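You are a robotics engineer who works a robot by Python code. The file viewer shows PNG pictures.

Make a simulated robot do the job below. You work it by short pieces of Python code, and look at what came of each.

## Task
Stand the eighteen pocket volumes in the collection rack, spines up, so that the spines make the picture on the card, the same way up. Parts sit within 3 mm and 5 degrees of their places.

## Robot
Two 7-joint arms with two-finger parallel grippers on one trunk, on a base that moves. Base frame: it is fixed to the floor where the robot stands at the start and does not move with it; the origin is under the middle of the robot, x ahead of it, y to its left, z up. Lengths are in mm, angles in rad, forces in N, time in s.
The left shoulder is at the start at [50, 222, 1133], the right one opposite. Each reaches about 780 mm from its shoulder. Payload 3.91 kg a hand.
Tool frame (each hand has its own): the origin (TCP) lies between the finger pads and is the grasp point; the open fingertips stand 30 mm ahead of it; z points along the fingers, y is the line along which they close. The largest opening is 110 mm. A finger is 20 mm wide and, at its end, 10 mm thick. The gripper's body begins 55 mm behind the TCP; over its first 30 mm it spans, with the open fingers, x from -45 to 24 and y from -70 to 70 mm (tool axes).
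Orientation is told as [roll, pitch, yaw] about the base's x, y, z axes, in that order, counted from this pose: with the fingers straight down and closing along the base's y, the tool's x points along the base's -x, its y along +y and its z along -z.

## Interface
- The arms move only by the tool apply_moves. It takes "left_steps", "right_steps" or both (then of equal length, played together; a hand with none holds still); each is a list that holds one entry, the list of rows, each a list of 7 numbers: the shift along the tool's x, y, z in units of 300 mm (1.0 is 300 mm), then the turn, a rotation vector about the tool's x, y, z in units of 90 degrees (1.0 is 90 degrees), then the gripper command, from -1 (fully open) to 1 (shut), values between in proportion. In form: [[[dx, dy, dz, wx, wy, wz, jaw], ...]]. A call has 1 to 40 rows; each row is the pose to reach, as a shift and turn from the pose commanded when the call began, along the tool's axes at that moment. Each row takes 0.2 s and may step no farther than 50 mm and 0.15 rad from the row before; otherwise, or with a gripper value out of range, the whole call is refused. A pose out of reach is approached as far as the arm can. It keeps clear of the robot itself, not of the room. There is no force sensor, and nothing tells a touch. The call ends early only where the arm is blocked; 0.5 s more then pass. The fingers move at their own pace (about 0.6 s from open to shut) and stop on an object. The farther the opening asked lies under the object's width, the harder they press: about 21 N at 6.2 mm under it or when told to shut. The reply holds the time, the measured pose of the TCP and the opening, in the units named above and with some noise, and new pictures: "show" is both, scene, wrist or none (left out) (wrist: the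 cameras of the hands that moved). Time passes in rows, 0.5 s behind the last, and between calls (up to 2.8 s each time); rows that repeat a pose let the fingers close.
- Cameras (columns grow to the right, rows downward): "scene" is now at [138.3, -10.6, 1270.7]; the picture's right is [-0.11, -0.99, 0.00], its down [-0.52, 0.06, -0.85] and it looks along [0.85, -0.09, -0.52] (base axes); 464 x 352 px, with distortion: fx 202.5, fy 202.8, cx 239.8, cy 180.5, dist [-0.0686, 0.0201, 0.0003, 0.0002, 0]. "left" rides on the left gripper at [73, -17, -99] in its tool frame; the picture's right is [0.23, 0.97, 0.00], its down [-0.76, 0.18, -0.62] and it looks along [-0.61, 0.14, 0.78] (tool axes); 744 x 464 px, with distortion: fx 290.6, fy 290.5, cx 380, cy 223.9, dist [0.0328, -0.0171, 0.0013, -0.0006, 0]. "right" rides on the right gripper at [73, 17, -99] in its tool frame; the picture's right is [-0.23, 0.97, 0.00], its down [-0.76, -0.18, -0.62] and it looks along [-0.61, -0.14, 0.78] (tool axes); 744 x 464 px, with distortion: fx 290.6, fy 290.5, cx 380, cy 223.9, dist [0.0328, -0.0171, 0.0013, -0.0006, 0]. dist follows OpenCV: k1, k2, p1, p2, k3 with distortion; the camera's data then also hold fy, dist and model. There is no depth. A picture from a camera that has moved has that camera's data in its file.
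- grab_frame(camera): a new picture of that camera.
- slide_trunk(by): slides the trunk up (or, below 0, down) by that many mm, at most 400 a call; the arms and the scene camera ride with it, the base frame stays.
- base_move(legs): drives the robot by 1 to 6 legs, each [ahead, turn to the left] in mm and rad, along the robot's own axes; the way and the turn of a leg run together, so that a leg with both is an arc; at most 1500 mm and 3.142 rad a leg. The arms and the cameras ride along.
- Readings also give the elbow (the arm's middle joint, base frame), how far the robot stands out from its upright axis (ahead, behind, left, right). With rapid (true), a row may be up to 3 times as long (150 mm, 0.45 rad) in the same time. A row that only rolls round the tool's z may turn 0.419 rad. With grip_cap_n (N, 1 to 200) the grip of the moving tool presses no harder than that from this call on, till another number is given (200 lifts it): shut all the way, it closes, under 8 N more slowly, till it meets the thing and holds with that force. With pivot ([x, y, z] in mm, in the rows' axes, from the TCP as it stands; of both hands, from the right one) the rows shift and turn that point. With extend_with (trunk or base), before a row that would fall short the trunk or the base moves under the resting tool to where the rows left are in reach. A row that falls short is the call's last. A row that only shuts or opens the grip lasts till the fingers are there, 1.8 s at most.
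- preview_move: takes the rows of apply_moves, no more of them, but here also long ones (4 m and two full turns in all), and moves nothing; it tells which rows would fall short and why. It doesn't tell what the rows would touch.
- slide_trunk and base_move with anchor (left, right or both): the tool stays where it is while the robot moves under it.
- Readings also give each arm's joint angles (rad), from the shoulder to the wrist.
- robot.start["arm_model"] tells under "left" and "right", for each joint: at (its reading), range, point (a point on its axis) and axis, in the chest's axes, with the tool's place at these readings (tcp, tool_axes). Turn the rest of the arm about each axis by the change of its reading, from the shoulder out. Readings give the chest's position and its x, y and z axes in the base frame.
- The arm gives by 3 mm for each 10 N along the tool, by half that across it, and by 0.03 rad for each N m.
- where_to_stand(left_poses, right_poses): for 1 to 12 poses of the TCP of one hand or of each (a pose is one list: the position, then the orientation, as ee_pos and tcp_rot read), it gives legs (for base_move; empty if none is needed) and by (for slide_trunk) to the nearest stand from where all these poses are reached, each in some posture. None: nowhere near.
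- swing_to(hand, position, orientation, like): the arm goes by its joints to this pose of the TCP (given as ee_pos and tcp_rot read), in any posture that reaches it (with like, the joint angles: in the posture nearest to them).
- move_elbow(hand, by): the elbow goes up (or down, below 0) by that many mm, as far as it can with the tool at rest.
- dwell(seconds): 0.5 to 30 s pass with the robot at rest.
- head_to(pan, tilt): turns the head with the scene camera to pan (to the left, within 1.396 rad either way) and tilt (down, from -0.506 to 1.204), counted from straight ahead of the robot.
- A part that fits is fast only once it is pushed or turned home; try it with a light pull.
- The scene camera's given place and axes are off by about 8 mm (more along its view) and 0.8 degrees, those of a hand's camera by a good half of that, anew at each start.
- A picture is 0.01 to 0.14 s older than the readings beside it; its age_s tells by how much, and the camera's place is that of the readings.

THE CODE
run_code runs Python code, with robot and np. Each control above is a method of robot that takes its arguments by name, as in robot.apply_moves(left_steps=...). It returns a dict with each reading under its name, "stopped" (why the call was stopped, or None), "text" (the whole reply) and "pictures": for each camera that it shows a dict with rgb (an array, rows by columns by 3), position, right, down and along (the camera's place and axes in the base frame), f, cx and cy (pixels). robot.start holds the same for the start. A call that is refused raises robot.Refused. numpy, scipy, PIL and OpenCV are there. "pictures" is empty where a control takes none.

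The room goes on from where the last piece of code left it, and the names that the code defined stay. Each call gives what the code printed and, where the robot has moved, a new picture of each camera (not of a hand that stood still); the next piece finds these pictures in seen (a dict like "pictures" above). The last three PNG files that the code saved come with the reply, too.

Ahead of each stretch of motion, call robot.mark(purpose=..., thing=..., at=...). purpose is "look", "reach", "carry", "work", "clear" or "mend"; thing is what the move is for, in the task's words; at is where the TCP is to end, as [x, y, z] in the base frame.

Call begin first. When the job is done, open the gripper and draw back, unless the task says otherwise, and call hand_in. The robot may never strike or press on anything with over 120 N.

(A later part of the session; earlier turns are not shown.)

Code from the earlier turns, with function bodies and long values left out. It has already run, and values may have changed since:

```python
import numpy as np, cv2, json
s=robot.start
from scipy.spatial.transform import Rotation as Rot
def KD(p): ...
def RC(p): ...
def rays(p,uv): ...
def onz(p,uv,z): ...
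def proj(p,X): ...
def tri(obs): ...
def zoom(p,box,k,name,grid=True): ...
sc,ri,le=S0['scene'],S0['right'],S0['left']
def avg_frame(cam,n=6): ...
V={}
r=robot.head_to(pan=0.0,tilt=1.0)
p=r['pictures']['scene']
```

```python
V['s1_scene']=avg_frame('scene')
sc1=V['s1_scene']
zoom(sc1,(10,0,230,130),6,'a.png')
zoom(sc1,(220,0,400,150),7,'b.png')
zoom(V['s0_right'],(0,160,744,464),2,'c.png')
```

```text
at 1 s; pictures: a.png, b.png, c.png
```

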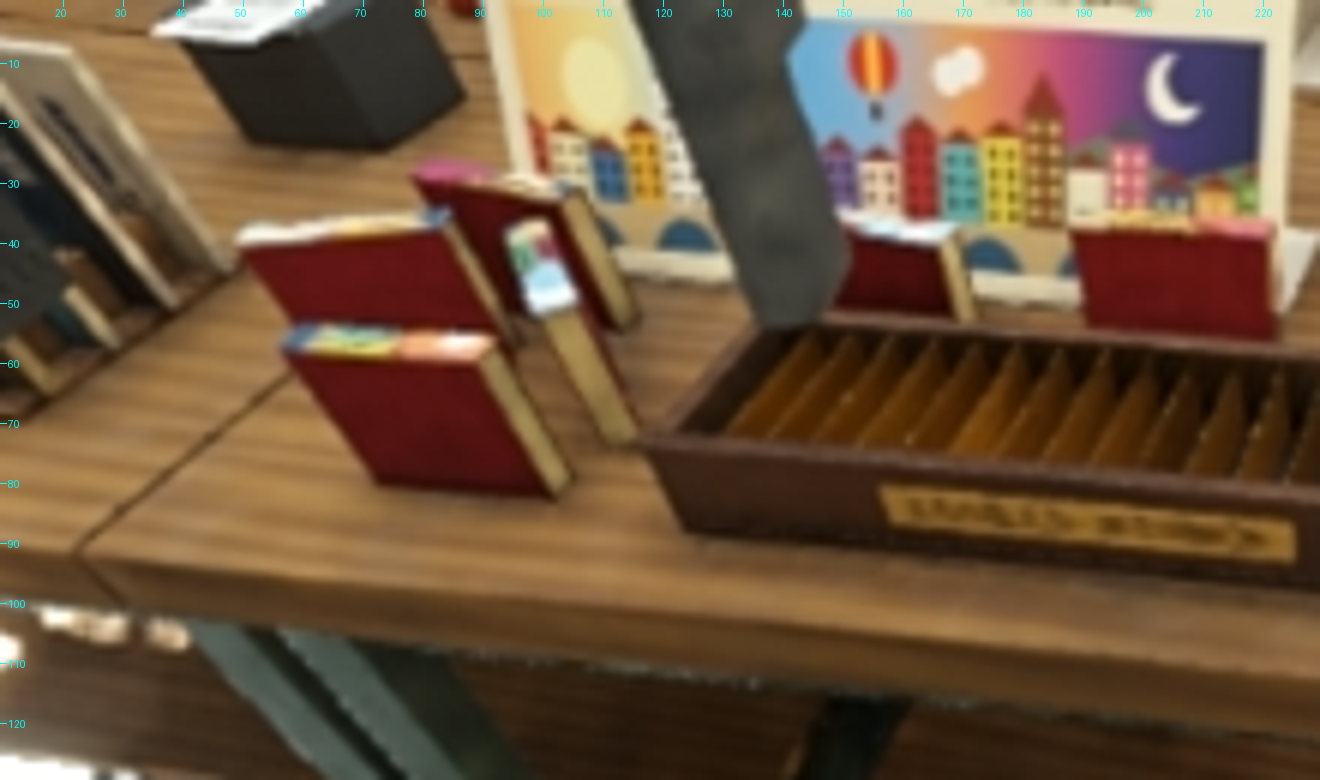

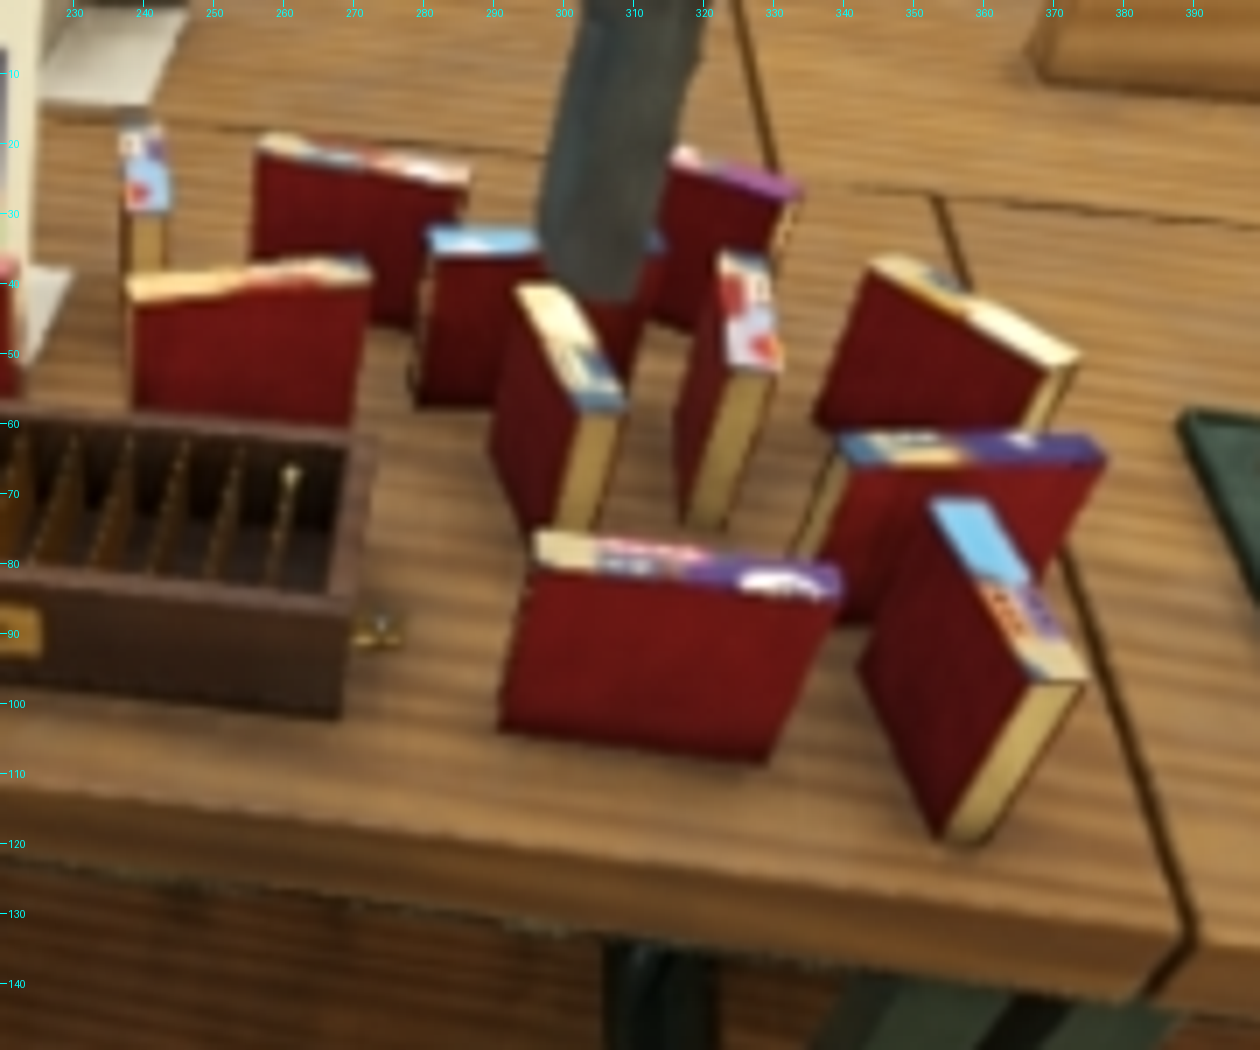

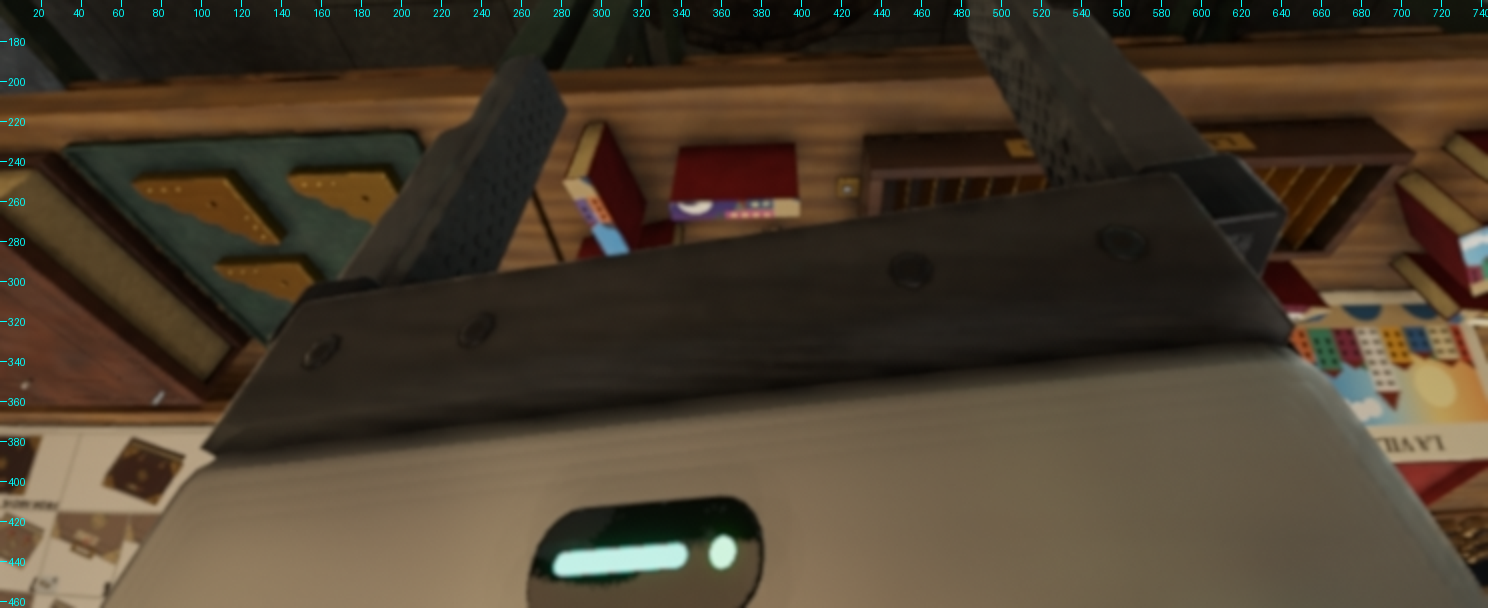

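```python
from scipy.optimize import least_squares
def corr(p,m,e=None):
    # m: mount offset in camera axes (3 mm, 3 rad); e: extra per-view world offset
    q=dict(p); R=RC(p)
    pos=np.array(p['position'],float)+R.T@m[:3]
    R2=Rot.from_rotvec(m[3:]).as_matrix()@R
    if e is not None:
        pos=pos+e[:3]; R2=R2@Rot.from_rotvec(e[3:]).as_matrix()
    q['position']=pos; q['right'],q['down'],q['along']=R2
    return q
def camof(n): return n.split('_')[-1]
obs={
'moonTR':{'s0_scene':(307.5,192.8),'s0_right':(334,260.5),'s0_left':(58,214),'s1_scene':(339.7,85)},
'moonBR':{'s0_scene':(303,212.3),'s0_right':(339.5,233),'s0_left':(98,186.5),'s1_scene':(329,108.7)},
'moonTL':{'s0_scene':(268,192),'s0_right':(399.3,258.5),'s1_scene':(295.8,79.5)},
'moonBL':{'s0_scene':(267.3,211.5),'s0_right':(396.7,230.5),'s1_scene':(290.5,103.8)},
'blueFL':{'s0_scene':(316,179.5),'s0_right':(314,285.5),'s0_left':(36.5,241),'s1_scene':(352.3,71)},
'blueNB':{'s0_scene':(327.5,220.5),'s0_right':(302.5,220.5),'s0_left':(46.5,154),'s1_scene':(353.5,119.5)},
'rackFLB':{'s0_scene':(108,206),'s0_right':(686,218),'s0_left':(435,283),'s1_scene':(123.7,88.3)},
'rackFLT':{'s0_scene':(103,193.5),'s0_right':(707.5,236),'s0_left':(438,302),'s1_scene':(116,73.5)},
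'rackFRB':{'s0_scene':(246.3,211.5),'s0_right':(431,227),'s1_scene':(268,102.2)},
'lbook':{'s0_scene':(88,201),'s0_right':(727,224.5),'s0_left':(464,298.5),'s1_scene':(102,82.5)},
'labTL':{'s0_scene':(140,198.5),'s0_right':(627.5,234),'s0_left':(382.5,281),'s1_scene':(155.8,80.3)},
'labTR':{'s0_scene':(205.5,201.5),'s0_right':(505,238),'s0_left':(277.5,251.5),'s1_scene':(225.2,86.5)},
'labBR':{'s0_scene':(205.5,207),'s0_right':(502,229),'s0_left':(280.5,243.5),'s1_scene':(225.2,93.3)},
}
def bundle(obs,V,sig=0.7):
    cams=['scene','left','right']; views=sorted({v for o in obs.values() for v in o}); names=list(obs)
    X0=np.array([tri([(V[v],uv) for v,uv in obs[n].items()])[0] for n in names])
    def un(x):
        M={c:x[6*i:6*i+6]*[1,1,1,.001,.001,.001] for i,c in enumerate(cams)}
        E={v:x[18+6*i:24+6*i]*[1,1,1,.001,.001,.001] for i,v in enumerate(views)}
        return M,E,x[18+6*len(views):].reshape(-1,3)
    def f(x):
        M,E,X=un(x); r=[]
        for v in views:
            q=corr(V[v],M[camof(v)],E[v]); idx=[i for i,n in enumerate(names) if v in obs[n]]
            r.append(((proj(q,X[idx])-np.array([obs[names[i]][v] for i in idx]))/sig).ravel())
            r.append(E[v]/[1,1,1,.002,.002,.002])
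        r.append(M['scene']/[5,5,8,.01,.01,.01]); r.append(M['left']/[3,3,4.5,.006,.006,.006]); r.append(M['right']/[3,3,4.5,.006,.006,.006])
        return np.concatenate(r)
    o=least_squares(f,np.r_[np.zeros(18+6*len(views)),X0.ravel()],loss='soft_l1')
    M,E,X=un(o.x); return M,E,dict(zip(names,X)),o
M,E,X,o=bundle(obs,V)
print(o.cost)
for c in M: print(c,M[c][:3],np.degrees(M[c][3:])*10)
for n in X: print(n,X[n])
q=corr(sc1,M['scene'],E['s1_scene']); zt=np.mean([X[n][2] for n in('moonBR','moonBL','blueNB','rackFLB','rackFRB','lbook')])
print(zt,onz(q,[(22.5,91.5),(220,112.5),(389.5,133)],zt))
```

```text
14.875669150199087
scene [-1.1  1.9  2. ] [10.6 -1.6 -5. ]
left [-0.9 -0.5  1.8] [-0.4  0.1 -0.3]
right [ 0.3  1.9 -4.8] [ 2.5 -0.7  3.4]
moonTR [ 575.1 -250.9  934.1]
moonBR [ 576.2 -250.5  860.3]
moonTL [ 592.9 -142.2  935. ]
moonBL [ 593.3 -143.9  861.6]
blueFL [ 643.2 -309.   931.1]
blueNB [ 532.3 -307.   860. ]
rackFLB [665.  349.9 871.9]
rackFLT [667.  349.8 917.4]
rackFRB [596.8 -80.4 864.4]
lbook [697.3 427.8 872.6]
labTL [648.5 234.7 903.6]
labTR [618.6  39.2 899.1]
labBR [614.1  39.8 881.6]
865.1281453905458 [[ 674.7  683.8  865.1]
 [ 553.2   52.2  865.1]
 [ 478.  -383.5  865.1]]
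at 1 s; pictures: none, as the robot has not moved
```

```python
AM=s['arm_model']
def fk(hand,q):
    m=AM[hand]; R=np.eye(3); t=np.zeros(3); pts=[];axs=[]
    for i in range(7):
        a=np.array(m['axis'][i]); a=a/np.linalg.norm(a); p=np.array(m['point'][i])
        pts.append(R@p+t); axs.append(R@a)
        Ri=Rot.from_rotvec(a*(q[i]-m['at'][i])).as_matrix()
        t=R@(p-Ri@p)+t; R=R@Ri
    T=np.array(m['tool_axes']).T; u,_,vt=np.linalg.svd(T)
    return R@np.array(m['tcp'])+t, R@(u@vt), np.array(pts), np.array(axs)
R0=np.diag([-1.,1,-1])
def Rtool(rpy): return Rot.from_euler('xyz',rpy).as_matrix()@R0
def ik(hand,P,Rt,q0,n=80):
    rg=np.array(AM[hand]['range']); q=np.array(q0,float)
    for _ in range(n):
        p,R,pts,axs=fk(hand,q)
        e=np.r_[P-p,200*Rot.from_matrix(Rt@R.T).as_rotvec()]
        if np.linalg.norm(e)<.2: break
        J=np.r_[np.cross(axs,p-pts).T,200*axs.T]
        w=np.clip(np.minimum(q-rg[:,0],rg[:,1]-q)/.3,.05,1)
        dq=w*(J*w).T.dot(np.linalg.solve((J*w)@(J*w).T+100*np.eye(6),e))
        q=np.clip(q+dq*min(1,.3/np.abs(dq).max()),rg[:,0],rg[:,1])
    return q,np.linalg.norm(e),pts[3]
bk={'a':[(57.5,56.5),(91,57)],'b':[(49.5,39),(83.5,35.5)],'c':[(101.5,50.5),(97,37.5)],'d':[(79,28),(105.5,31)],'e':[(142,35.5),(168,38)],'f':[(188.5,36.5),(222,37.5)],'g':[(237.5,41),(272,37.5)],'h':[(240.5,29.5),(239.5,15)],'i':[(256,20),(286.5,24.5)],'j':[(280.5,34),(314,34)],'k':[(309,20),(333,27)],'l':[(327.5,52),(325.5,36)],'m':[(346,36.5),(371,51.5)],'n':[(339.5,63.5),(376.5,63.5)],'o':[(296,77.5),(339.5,82.7)],'p':[(356,71),(370.5,96.5)],'q':[(305.5,58),(296,40.5)]}
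th=-0.164; U=np.array([np.cos(th),np.sin(th),0]); W=np.array([-np.sin(th),np.cos(th),0]); O=np.array([576,150,0.])
B0={}
for k,v in bk.items():
    Xx=onz(q,v,938); c=Xx.mean(0); a=np.degrees(np.arctan2(*(Xx[1]-Xx[0])[1::-1])-th)
    B0[k]=((c-O)@U,(c-O)@W,a); print(k,c,np.array(B0[k]),np.linalg.norm(Xx[0]-Xx[1]).round(0))
Xx=onz(q,[(116,73.5),(270,86.5),(273,62),(139,51)],912); print((Xx-O)@U,(Xx-O)@W)
D,sft=150,60
np.set_printoptions(precision=2)
for hand in('left','right'):
    for (u,v) in[(115,200),(115,0),(115,-200)]+([(300,420),(290,100)] if hand=='left' else[(470,-380),(90,-460),(420,-80)]):
        qq,e,el=ik(hand,np.array([u+D,v+sft,965-1134.]),Rtool([0,0,0]),AM[hand]['at']); print(hand,u,v,qq,round(e,1),el.round(0))
```

```text
a [728.5 488.3 938. ] [ 95.2 358.7 -85.8] 107.0
b [859.7 574.1 938. ] [210.6 464.7 -70.2] 108.0
c [805.8 442.2 938. ] [179.1 325.8  38.4] 103.0
d [914.6 509.8 938. ] [275.3 410.2 -97.1] 112.0
e [841.  271.1 938. ] [241.6 162.8 -95.8] 94.0
f [829.5 106.9 938. ] [257.1  -1.1 -86.8] 108.0
g [810.3 -50.2 938. ] [ 263.8 -159.3  -68.2] 111.0
h [945.4  -4.6 938. ] [389.7 -92.2  10.5] 127.0
i [ 942.6 -113.2  938. ] [ 404.7 -199.8 -100.8] 110.0
j [ 849.7 -189.8  938. ] [ 325.5 -290.6  -78.9] 110.0
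k [ 937.3 -287.7  938. ] [ 428.  -372.8 -118.8] 91.0
l [ 785.4 -269.3  938. ] [ 275.  -379.5   -1.6] 108.0
m [ 789.8 -370.4  938. ] [ 295.9 -478.5 -144.6] 107.0
n [ 671.7 -330.2  938. ] [ 172.8 -458.1  -78.1] 108.0
o [ 587.7 -196.6  938. ] [  68.1 -340.   -91.3] 108.0
p [ 578.6 -310.4  938. ] [  77.7 -453.8  188.8] 109.0
q [ 749.3 -182.1  938. ] [ 225.2 -299.4   14.2] 108.0
[ 65.3  59.7 185.4 198.1] [ 219.8 -223.8 -223.7  209.1]
left 115 200 [ 1.87  1.38 -1.78  2.51  1.67 -1.58  1.12] 0.1 [122. 511.  18.]
left 115 0 [ 1.9   0.46 -1.78  2.32  1.75 -1.33  1.81] 0.0 [312. 338.  85.]
left 115 -200 [ 1.93 -0.24 -1.75  1.68  1.9  -1.28  1.83] 0.1 [318. 134.  96.]
left 300 420 [ 1.79  1.25 -1.79  1.38  1.64 -1.57  0.13] 0.0 [162. 498.  20.]
left 290 100 [ 1.77  0.71 -1.76  1.8   1.71 -1.48  1.07] 0.0 [284. 402.  44.]
right 115 200 [ 1.5  -0.4  -1.41  1.23 -1.71  1.64 -1.32] 88.9 [313. -88.  39.]
right 115 0 [ 1.22 -0.03 -1.24  1.98 -1.79  2.01 -1.24] 0.0 [ 331. -195.  -96.]
right 115 -200 [ 1.09  0.71 -0.99  2.47 -1.61  2.01 -1.49] 0.1 [ 266. -402. -100.]
right 470 -380 [ 1.61  0.45 -1.57  0.57 -1.57  1.59 -3.  ] 5.3 [ 327. -333.   10.]
right 90 -460 [-0.61  1.13  0.92  2.36 -1.65  2.   -2.68] 0.0 [  -4. -499.  -99.]
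right 420 -80 [ 1.24 -0.24 -0.41  0.77 -2.8   1.98 -2.64] 0.2 [ 328. -144.  -76.]
at 1 s; pictures: none, as the robot has not moved
```

```python
import time
t0=time.time()
def ok(hand,P,yaw):
    r=robot.where_to_stand(**{hand+'_poses':[list(map(float,P))+[0,0,float(yaw)]]})
    if r.get('legs') is None: return 'X'
    return '+' if (not r['legs'] and abs(r['by'])<1) else ('t' if not r['legs'] else '-')
for x in(270,330):
  for z in(905,990):
    print('right',x,z,[(y,ok('right',[x,y,z],0)) for y in(60,100,130,160)],round(time.time()-t0))
for z in(890,990):
    print('far',z,[(d,ok('right',[50+d*.93,-222-d*.37,z],1.05)) for d in(530,550,570)],round(time.time()-t0))
```

```text
right 270 905 [(60, '+'), (100, '+'), (130, '+'), (160, '+')] 1
right 270 990 [(60, 't'), (100, 't'), (130, 't'), (160, 't')] 2
right 330 905 [(60, '+'), (100, '+'), (130, '+'), (160, '+')] 4
right 330 990 [(60, 't'), (100, 't'), (130, 't'), (160, '-')] 5
far 890 [(530, '-'), (550, '-'), (570, '-')] 6
far 990 [(530, '-'), (550, '-'), (570, '-')] 7
at 1 s; pictures: scene
```

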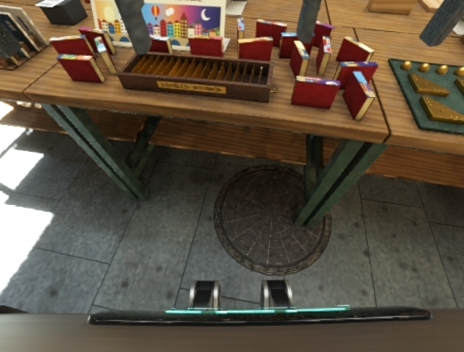

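```python
CMD={h:(np.array(AM[h]['tcp'])+[0,0,1133.8],Rtool([0,0,0])) for h in('left','right')}
def torow(P0,Ra,P,Rb,jaw):
    return list(Ra.T@(np.array(P)-P0)/300)+list(Rot.from_matrix(Ra.T@Rb).as_rotvec()/(np.pi/2))+[float(jaw)]
def prev(hand,poses):
    P0,Ra=CMD[hand]; rows=[torow(P0,Ra,P,Rtool([0,0,y]),-1) for P,y in poses]
    return robot.preview_move(**{hand+'_steps':[rows]})
for d in(500,530,550,570):
    print(d,prev('right',[([400,-250,1000],.5),([50+d*.93,-222-d*.37,940],1.05)])['text'])
for y in (130,160,185):
  for z in (905,990):
    print(y,z,prev('right',[([300,-150,990],0),([280,y,z],0)])['text'])
```

```text
500 right hand would fall short: row 2 (row 2: joint 7 at its end (1 is at the shoulder); short by 151.0 mm and 0.419 rad; another posture of the arm reaches the last pose; with extend_with the robot looks for a place from which the rows are in reach)
530 right hand would fall short: row 2 (row 2: joint 7 at its end (1 is at the shoulder); short by 174.0 mm and 0.419 rad; another posture of the arm reaches the last pose; with extend_with the robot looks for a place from which the rows are in reach)
550 right hand would fall short: row 2 (row 2: joint 7 at its end (1 is at the shoulder); short by 189.0 mm and 0.419 rad; another posture of the arm reaches the last pose; with extend_with the robot looks for a place from which the rows are in reach)
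570 right hand would fall short: row 2 (row 2: joint 7 at its end (1 is at the shoulder); short by 205.0 mm and 0.436 rad; another posture of the arm reaches the last pose; with extend_with the robot looks for a place from which the rows are in reach)
130 905 right hand would fall short: row 2 (row 2: the arm would meet the other arm; short by 73.0 mm and 0.0 rad; another posture of the arm reaches the last pose; with extend_with the robot looks for a place from which the rows are in reach)
130 990 right hand would fall short: row 2 (row 2: the arm would meet the other arm; short by 86.0 mm and 0.0 rad; the last pose is in reach with the trunk moved by 100.0 mm; with extend_with the robot looks for a place from which the rows are in reach)
160 905 right hand would fall short: row 2 (row 2: the arm would meet the other arm; short by 111.0 mm and 0.0 rad; another posture of the arm reaches the last pose; with extend_with the robot looks for a place from which the rows are in reach)
160 990 right hand would fall short: row 2 (row 2: the arm would meet the other arm; short by 116.0 mm and 0.0 rad; the last pose is in reach with the trunk moved by 50.0 mm; with extend_with the robot looks for a place from which the rows are in reach)
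185 905 right hand would fall short: row 2 (row 2: the arm would meet the other arm; short by 139.0 mm and 0.0 rad; another posture of the arm reaches the last pose; with extend_with the robot looks for a place from which the rows are in reach)
185 990 right hand would fall short: row 2 (row 2: the arm would meet the other arm; short by 142.0 mm and 0.0 rad; the last pose is in reach with the trunk moved by 100.0 mm; with extend_with the robot looks for a place from which the rows are in reach)
at 1 s; pictures: scene
```

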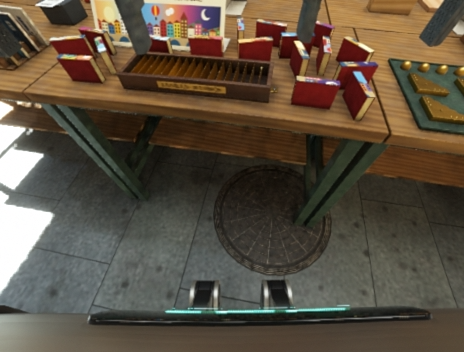

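```python
for z in(890,950,1000):
  for d in(530,550,570,585):
    print(z,d,prev('right',[([400,-250,1000],-1),([50+d*.93,-222-d*.37,z],-2.0)])['text'][:170])
for hand,sg in(('right',1),('left',-1)):
  for x in (250,280,320):
    for z in(890,980):
      ys=[]
      for y in range(100,220,5):
        qq,e,el=ik(hand,np.array([x,y*sg,z-1134.]),Rtool([0,0,0]),AM[hand]['at'],150)
        if e<1: ys.append(y)
      print(hand,x,z,ys[-1:])
```

```text
890 530 every row is in reach
890 550 every row is in reach
890 570 every row is in reach
890 585 every row is in reach
950 530 every row is in reach
950 550 every row is in reach
950 570 every row is in reach
950 585 every row is in reach
1000 530 every row is in reach
1000 550 every row is in reach
1000 570 every row is in reach
1000 585 every row is in reach
right 250 890 [195]
right 250 980 [195]
right 280 890 [200]
right 280 980 [200]
right 320 890 [200]
right 320 980 [200]
left 250 890 [195]
left 250 980 [195]
left 280 890 [200]
left 280 980 [200]
left 320 890 [200]
left 320 980 [200]
at 1 s; pictures: scene
```

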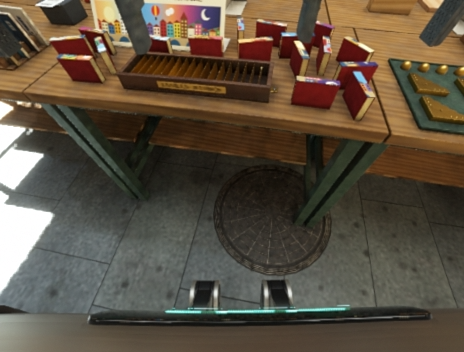

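```python
from scipy.optimize import fsolve
goal=O-162*U+42*W
def endp(legs):
    x=np.zeros(2); h=0
    for L,a in legs:
        ch=L*np.sinc(a/2/np.pi); x=x+ch*np.array([np.cos(h+a/2),np.sin(h+a/2)]); h+=a
    return x,h
mk=lambda v:[[0.,float(v[0])],[float(v[1]),0.],[200.,float(th-v[0])]]
sol=fsolve(lambda v:endp(mk(v))[0]-goal[:2],[.6,280]); legs=mk(sol); print(goal,legs)
robot.mark(purpose='reach',thing='the pocket volumes and the collection rack (drive up to the table)',at=list(goal+321*U-114*W+[0,0,1232]))
r=robot.slide_trunk(by=60); print(r['stopped'])
r=robot.base_move(legs=legs); print(r['text'])
zoom(r['pictures']['scene'],(0,0,464,352),3,'a.png')
```

```text
[423.03 217.89   0.  ] [[0.0, 0.63557062487545], [290.4113065541651, 0.0], [200.0, -0.79957062487545]]
None
clock: 8.8
left_ee_pos: [744.1, 315.5, 1230.8]
left_tcp_rot: [0.0, -0.001, -0.162]
left_gripper_width: 109.8
left_joint angles: [2.269, 0.77, -1.534, 1.998, 2.26, -1.813, 1.326]
left_elbow: [706.9, 593.2, 1340.1]
right_ee_pos: [717.4, 54.5, 1232.1]
right_tcp_rot: [0.001, 0.0, -0.165]
right_gripper_width: 109.8
right_joint angles: [1.93, 0.576, -1.157, 1.904, -1.04, 2.009, -1.628]
right_elbow: [644.9, -192.2, 1291.7]
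trunk travel left (down, up): [-434.0, 48.0]
robot x, y, heading: [414.9, 217.7, -0.168]
stands out: [370.0, 293.0, 474.0, 436.0]
chest position: [419.0, 218.0, 1193.3]
chest axes: [[0.9867, -0.1623, -0.0002], [0.1623, 0.9867, 0.0001], [0.0001, -0.0002, 1.0]]
head pan, tilt: [0.002, 1.0]
at 9 s; pictures: scene, right, left, a.png
```

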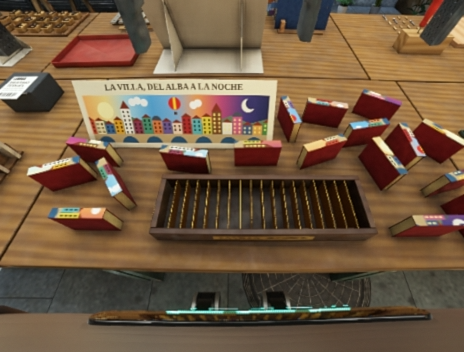

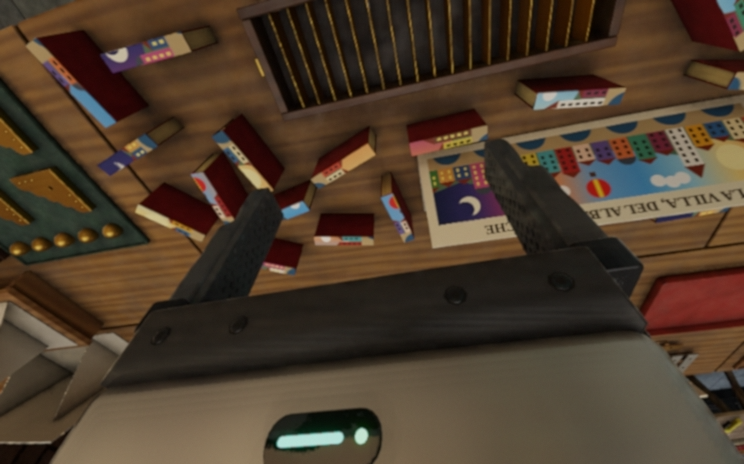

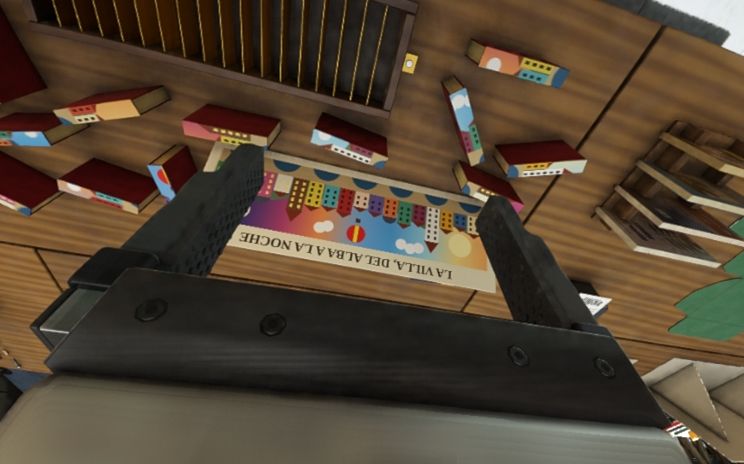

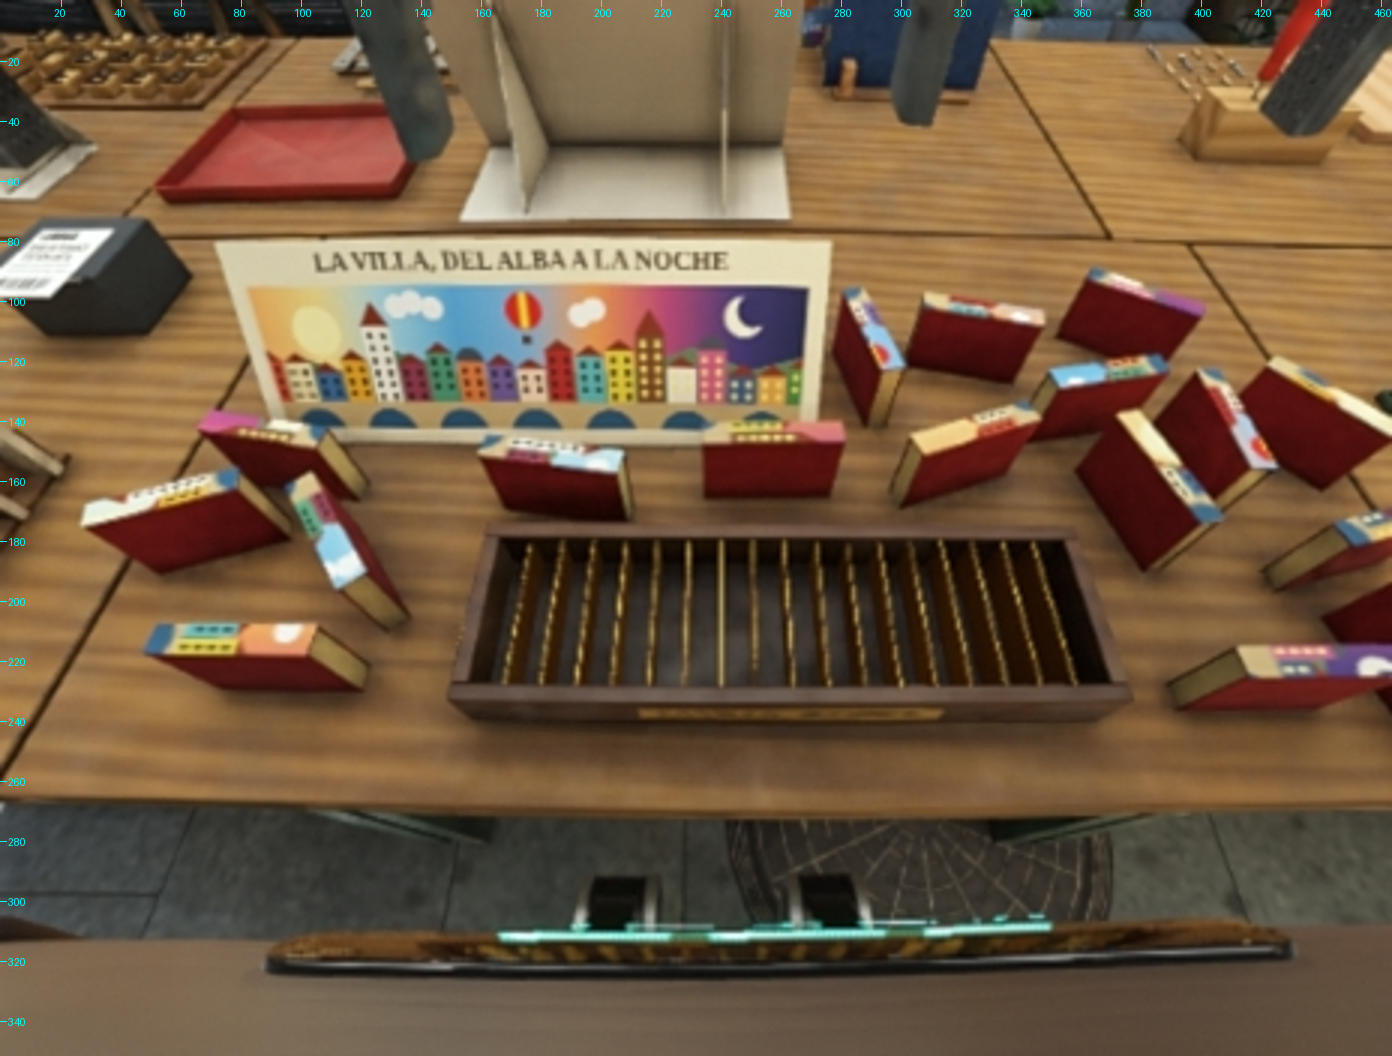

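```python
RD={}
for c in('scene','left','right'):
    V['s2_'+c]=avg_frame(c,8)
RD['s2']=robot.grab_frame(camera='scene')
def bright(p,g=1.6):
    return np.clip(255*(p['rgb']/255.)**(1/g),0,255).astype(np.uint8)
zoom(bright(V['s2_right'],1.4),(500,60,744,280),5,'a.png')
zoom(bright(V['s2_right'],1.4),(0,0,440,290),3.4,'b.png')
zoom(bright(V['s2_left'],1.2),(160,0,620,310),3.2,'c.png')
```

```text
at 9 s; pictures: a.png, b.png, c.png
```

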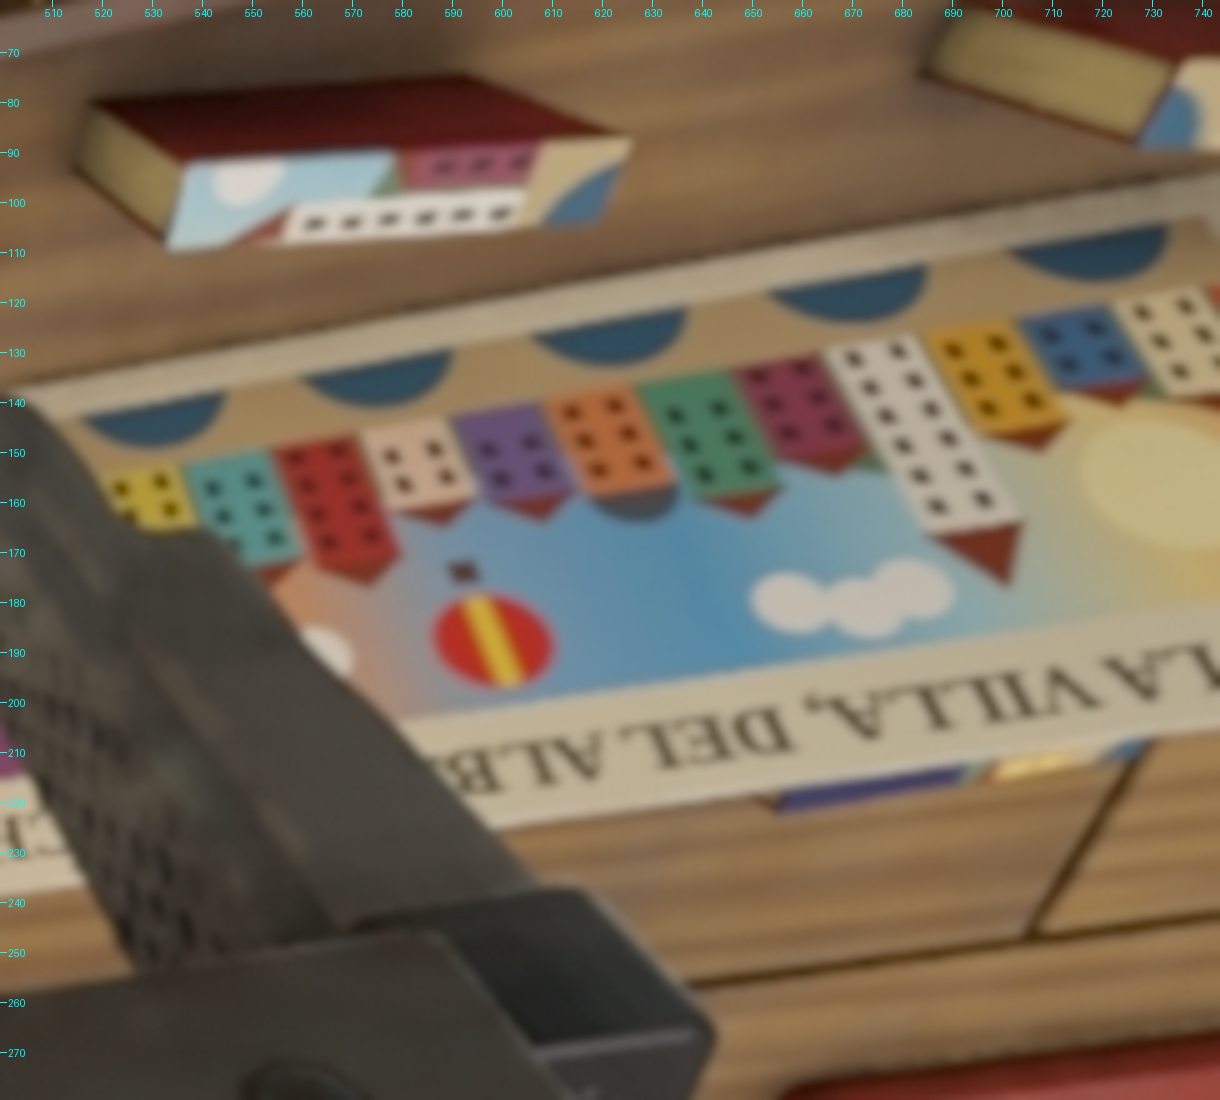

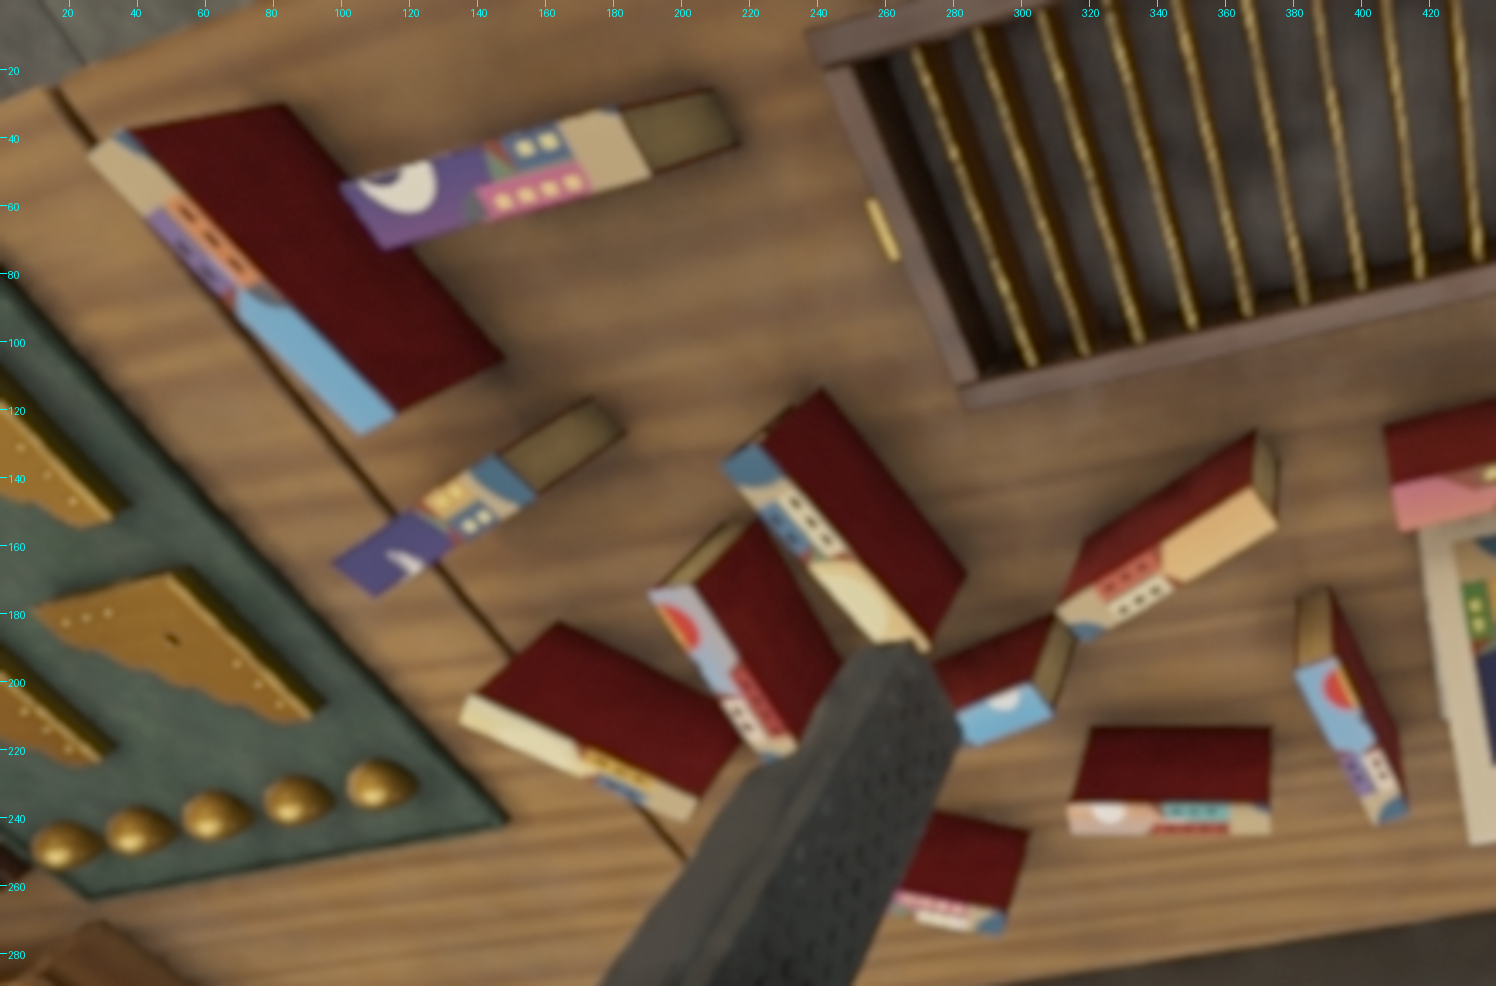

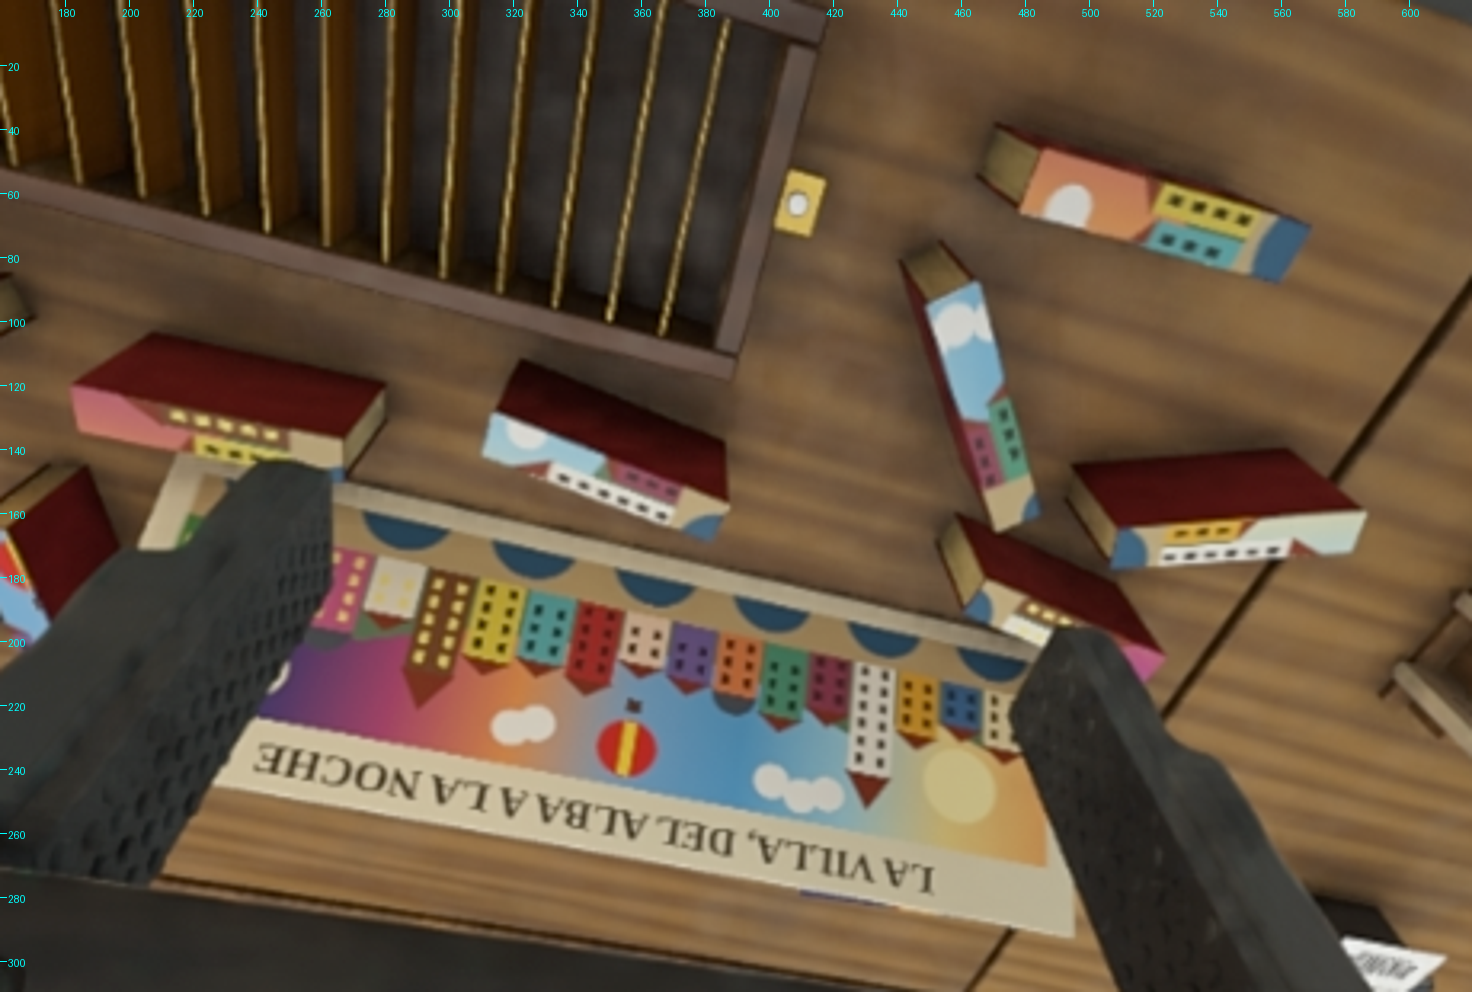

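```python
zoom(bright(V['s2_scene'],1.3),(140,165,390,250),6,'a.png')
zoom(bright(V['s2_left'],1.5),(0,0,430,130),3.5,'b.png')
zoom(bright(V['s2_right'],1.5),(220,0,640,130),3.5,'c.png')
for c in('scene','left','right'): print(c,V['s2_'+c]['position'])
```

```text
scene [ 532.   199.7 1289.9]
left [ 668.4  311.5 1330.3]
right [ 647.1   82.  1331.2]
at 9 s; pictures: a.png, b.png, c.png
```

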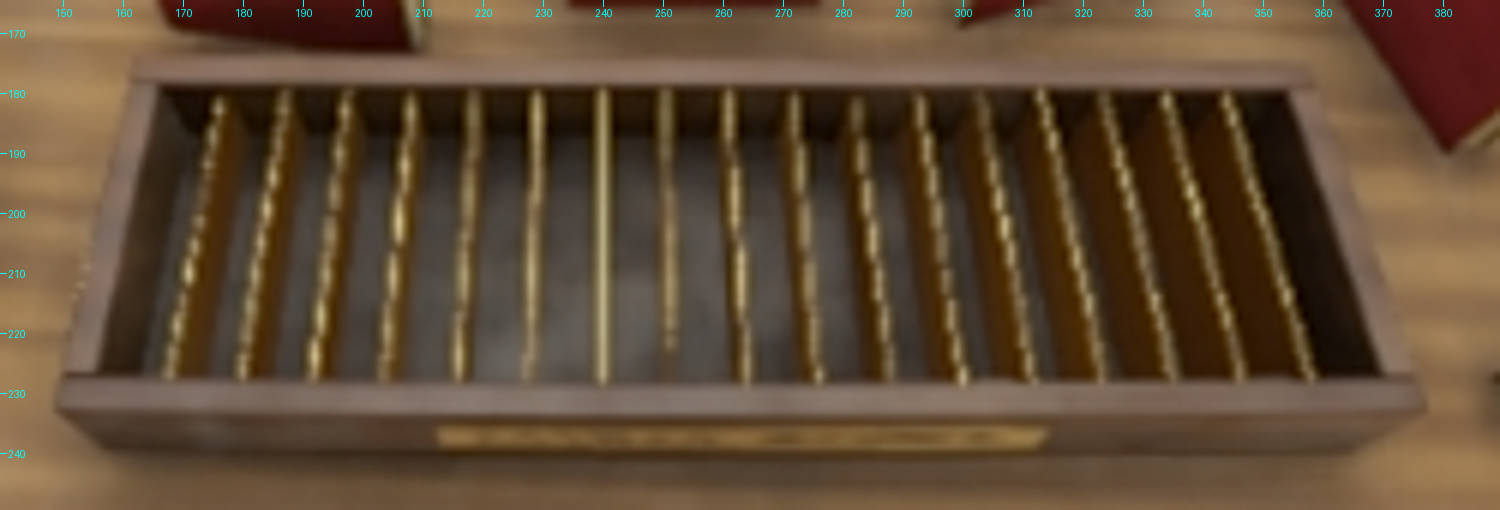

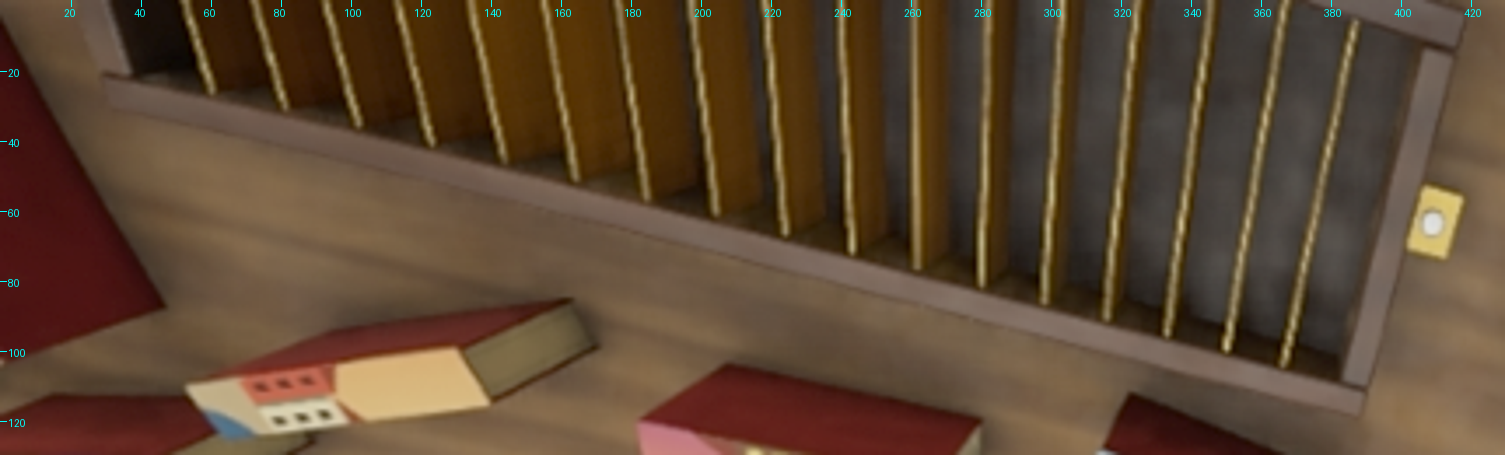

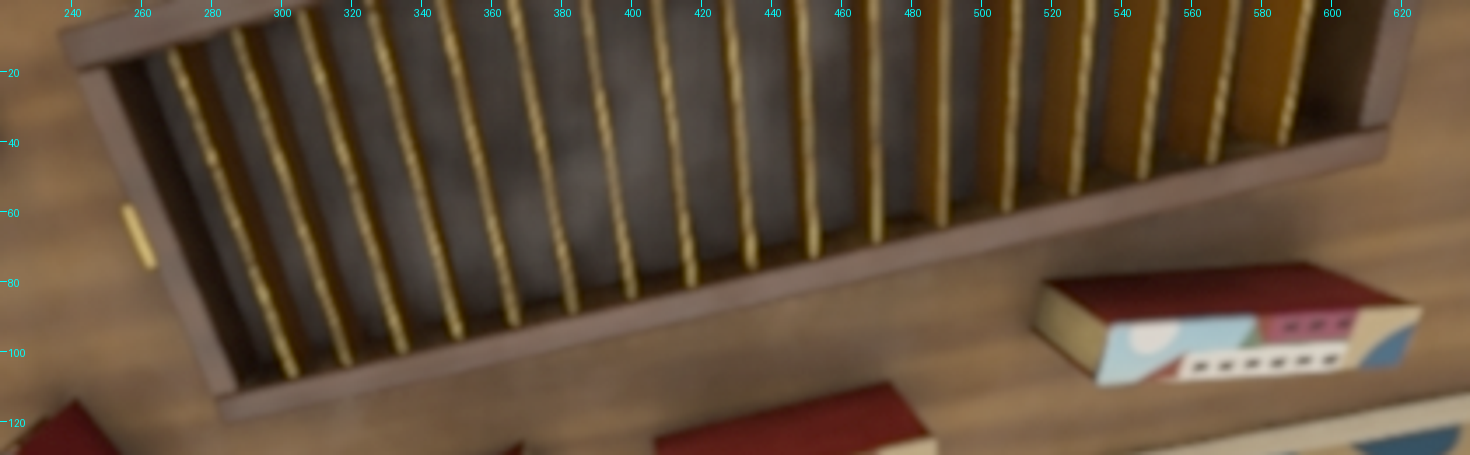

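```python
def zp(pt,k,off=(0,0)): return (pt[0]/k+off[0]-.5,pt[1]/k+off[1]-.5)
sA=lambda *p:zp(p,6,(140,165)); lB=lambda *p:zp(p,3.5); rC=lambda *p:zp(p,3.5,(220,0)); s3=lambda *p:zp(p,3); rB=lambda *p:zp(p,3.4); lC=lambda *p:zp(p,3.2,(160,0))
obs['rackFLT']['s2_scene']=sA(55,410); obs['rackFLB']['s2_scene']=sA(105,448); obs['rackFRB']['s2_scene']=sA(1350,452)
obs['rackFRT']={'s2_scene':sA(1427,410),'s2_right':rC(58,32),'s1_scene':(270,86.5)}
obs['rackBRT']={'s2_scene':sA(1305,66),'s2_right':rC(229,422),'s2_left':lB(110,107)}
obs['rackBLT']={'s2_scene':sA(137,59),'s2_right':rC(1385,160),'s2_left':lB(1360,415)}
obs['d1']={'s2_scene':sA(221,97),'s2_right':rC(1283,145),'s2_left':lB(1284,367)}
obs['d17']={'s2_scene':sA(1226,92),'s2_right':rC(294,377),'s2_left':lB(213,95)}
obs['labTL']['s2_scene']=sA(436,426); obs['labTR']['s2_scene']=sA(1050,428)
obs['moonTL'].update({'s2_right':rB(617,108),'s2_scene':s3(1252,677)})
obs['moonTR']['s2_right']=rB(340,183); obs['blueFL']['s2_right']=rB(397,414); obs['blueNB']['s2_right']=rB(285,103)
obs['e1']={'s2_scene':s3(623,470),'s2_right':rC(1110,322),'s2_left':lC(492,413)}
obs['e2']={'s2_scene':s3(479,456),'s2_right':rC(1422,307),'s2_left':lC(730,500)}
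obs['g1']={'s2_scene':s3(918,454),'s2_right':rB(1255,487),'s2_left':lB(461,347)}
obs['cardTL']={'s2_scene':s3(214,242),'s2_left':lC(1074,938),'s1_scene':None}; del obs['cardTL']['s1_scene']
obs['cardTR']={'s2_scene':s3(832,241),'s2_right':rB(1471,844),'s0_scene':(203.7,127)}
obs['cardBR']={'s2_right':rB(1418,532),'s2_left':lC(176,453)}
obs['ball']={'s2_scene':s3(523,311),'s2_right':zp((494,642),5,(500,60)),'s2_left':lC(627,748),'s0_scene':(145,139.5),'s1_scene':(155,10)}
obs['a1']={'s2_scene':s3(308,655),'s2_left':lC(1043,148)}
obs['lbook']['s2_scene']=s3(362,692); obs['lbook']['s2_left']=lC(997,123)
M,E,X,o=bundle(obs,V)
print(o.cost,len(o.fun))
for c in M: print(c,M[c][:3],np.degrees(M[c][3:]))
def T(P): P=np.array(P,float); return np.stack([(P-O)@U,(P-O)@W,P[...,2]],-1)
def Wd(t): t=np.array(t,float); return O+t[...,0:1]*U+t[...,1:2]*W+t[...,2:3]*np.array([0,0,1.])
for n in X: print(n,T(X[n]))
for v in E: print(v,E[v][:3],E[v][3:]*1000)
```

```text
28.714874071665626 258
scene [-1.13  1.42  2.25] [ 1.1  -0.27 -0.46]
left [-1.9  -1.52  0.35] [ 0.01 -0.04 -0.08]
right [ 1.38  1.83 -4.92] [0.26 0.21 0.22]
moonTR [  64.09 -397.01  934.31]
moonBR [  66.05 -396.99  859.59]
moonTL [  66.37 -287.49  933.97]
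moonBL [  66.79 -288.83  860.04]
blueFL [ 138.67 -441.93  932.48]
blueNB [  31.7  -459.85  859.65]
rackFLB [ 64.73 218.55 863.5 ]
rackFLT [ 64.69 217.   911.42]
rackFRB [  60.95 -225.11  861.5 ]
lbook [ 85.16 304.04 863.03]
labTL [ 62.97  96.92 899.52]
labTR [  61.51 -103.59  897.93]
labBR [  57.95 -103.5   879.65]
rackFRT [  60.6  -224.15  910.49]
rackBRT [ 192.52 -223.07  912.92]
rackBLT [198.84 216.37 910.64]
d1 [187.67 183.12 905.78]
d17 [ 183.66 -192.04  906.04]
e1 [226.83 117.18 936.01]
e2 [245.08 226.43 934.01]
g1 [ 242.69 -109.67  935.86]
cardTL [ 404.57  450.88 1018.03]
cardTR [ 393.83  -46.2  1014.74]
cardBR [311.41 -44.46 871.8 ]
ball [372.82 204.27 967.18]
a1 [ 85.28 303.3  934.49]
s0_left [ 0.07 -0.04  0.17] [-0.18  0.42 -0.01]
s0_right [0.3  0.01 0.09] [0.27 0.56 0.08]
s0_scene [-0.18 -0.34 -0.09] [-0.1  -0.67  1.33]
s1_scene [-0.14  0.11 -0.19] [-0.14 -0.4   0.06]
s2_left [-0.16 -0.14 -0.28] [-0.03 -0.44  0.08]
s2_right [-0.21  0.15  0.15] [ 0.26 -0.31 -0.14]
s2_scene [0.34 0.23 0.14] [-0.2   0.77 -0.82]
at 9 s; pictures: none, as the robot has not moved
```

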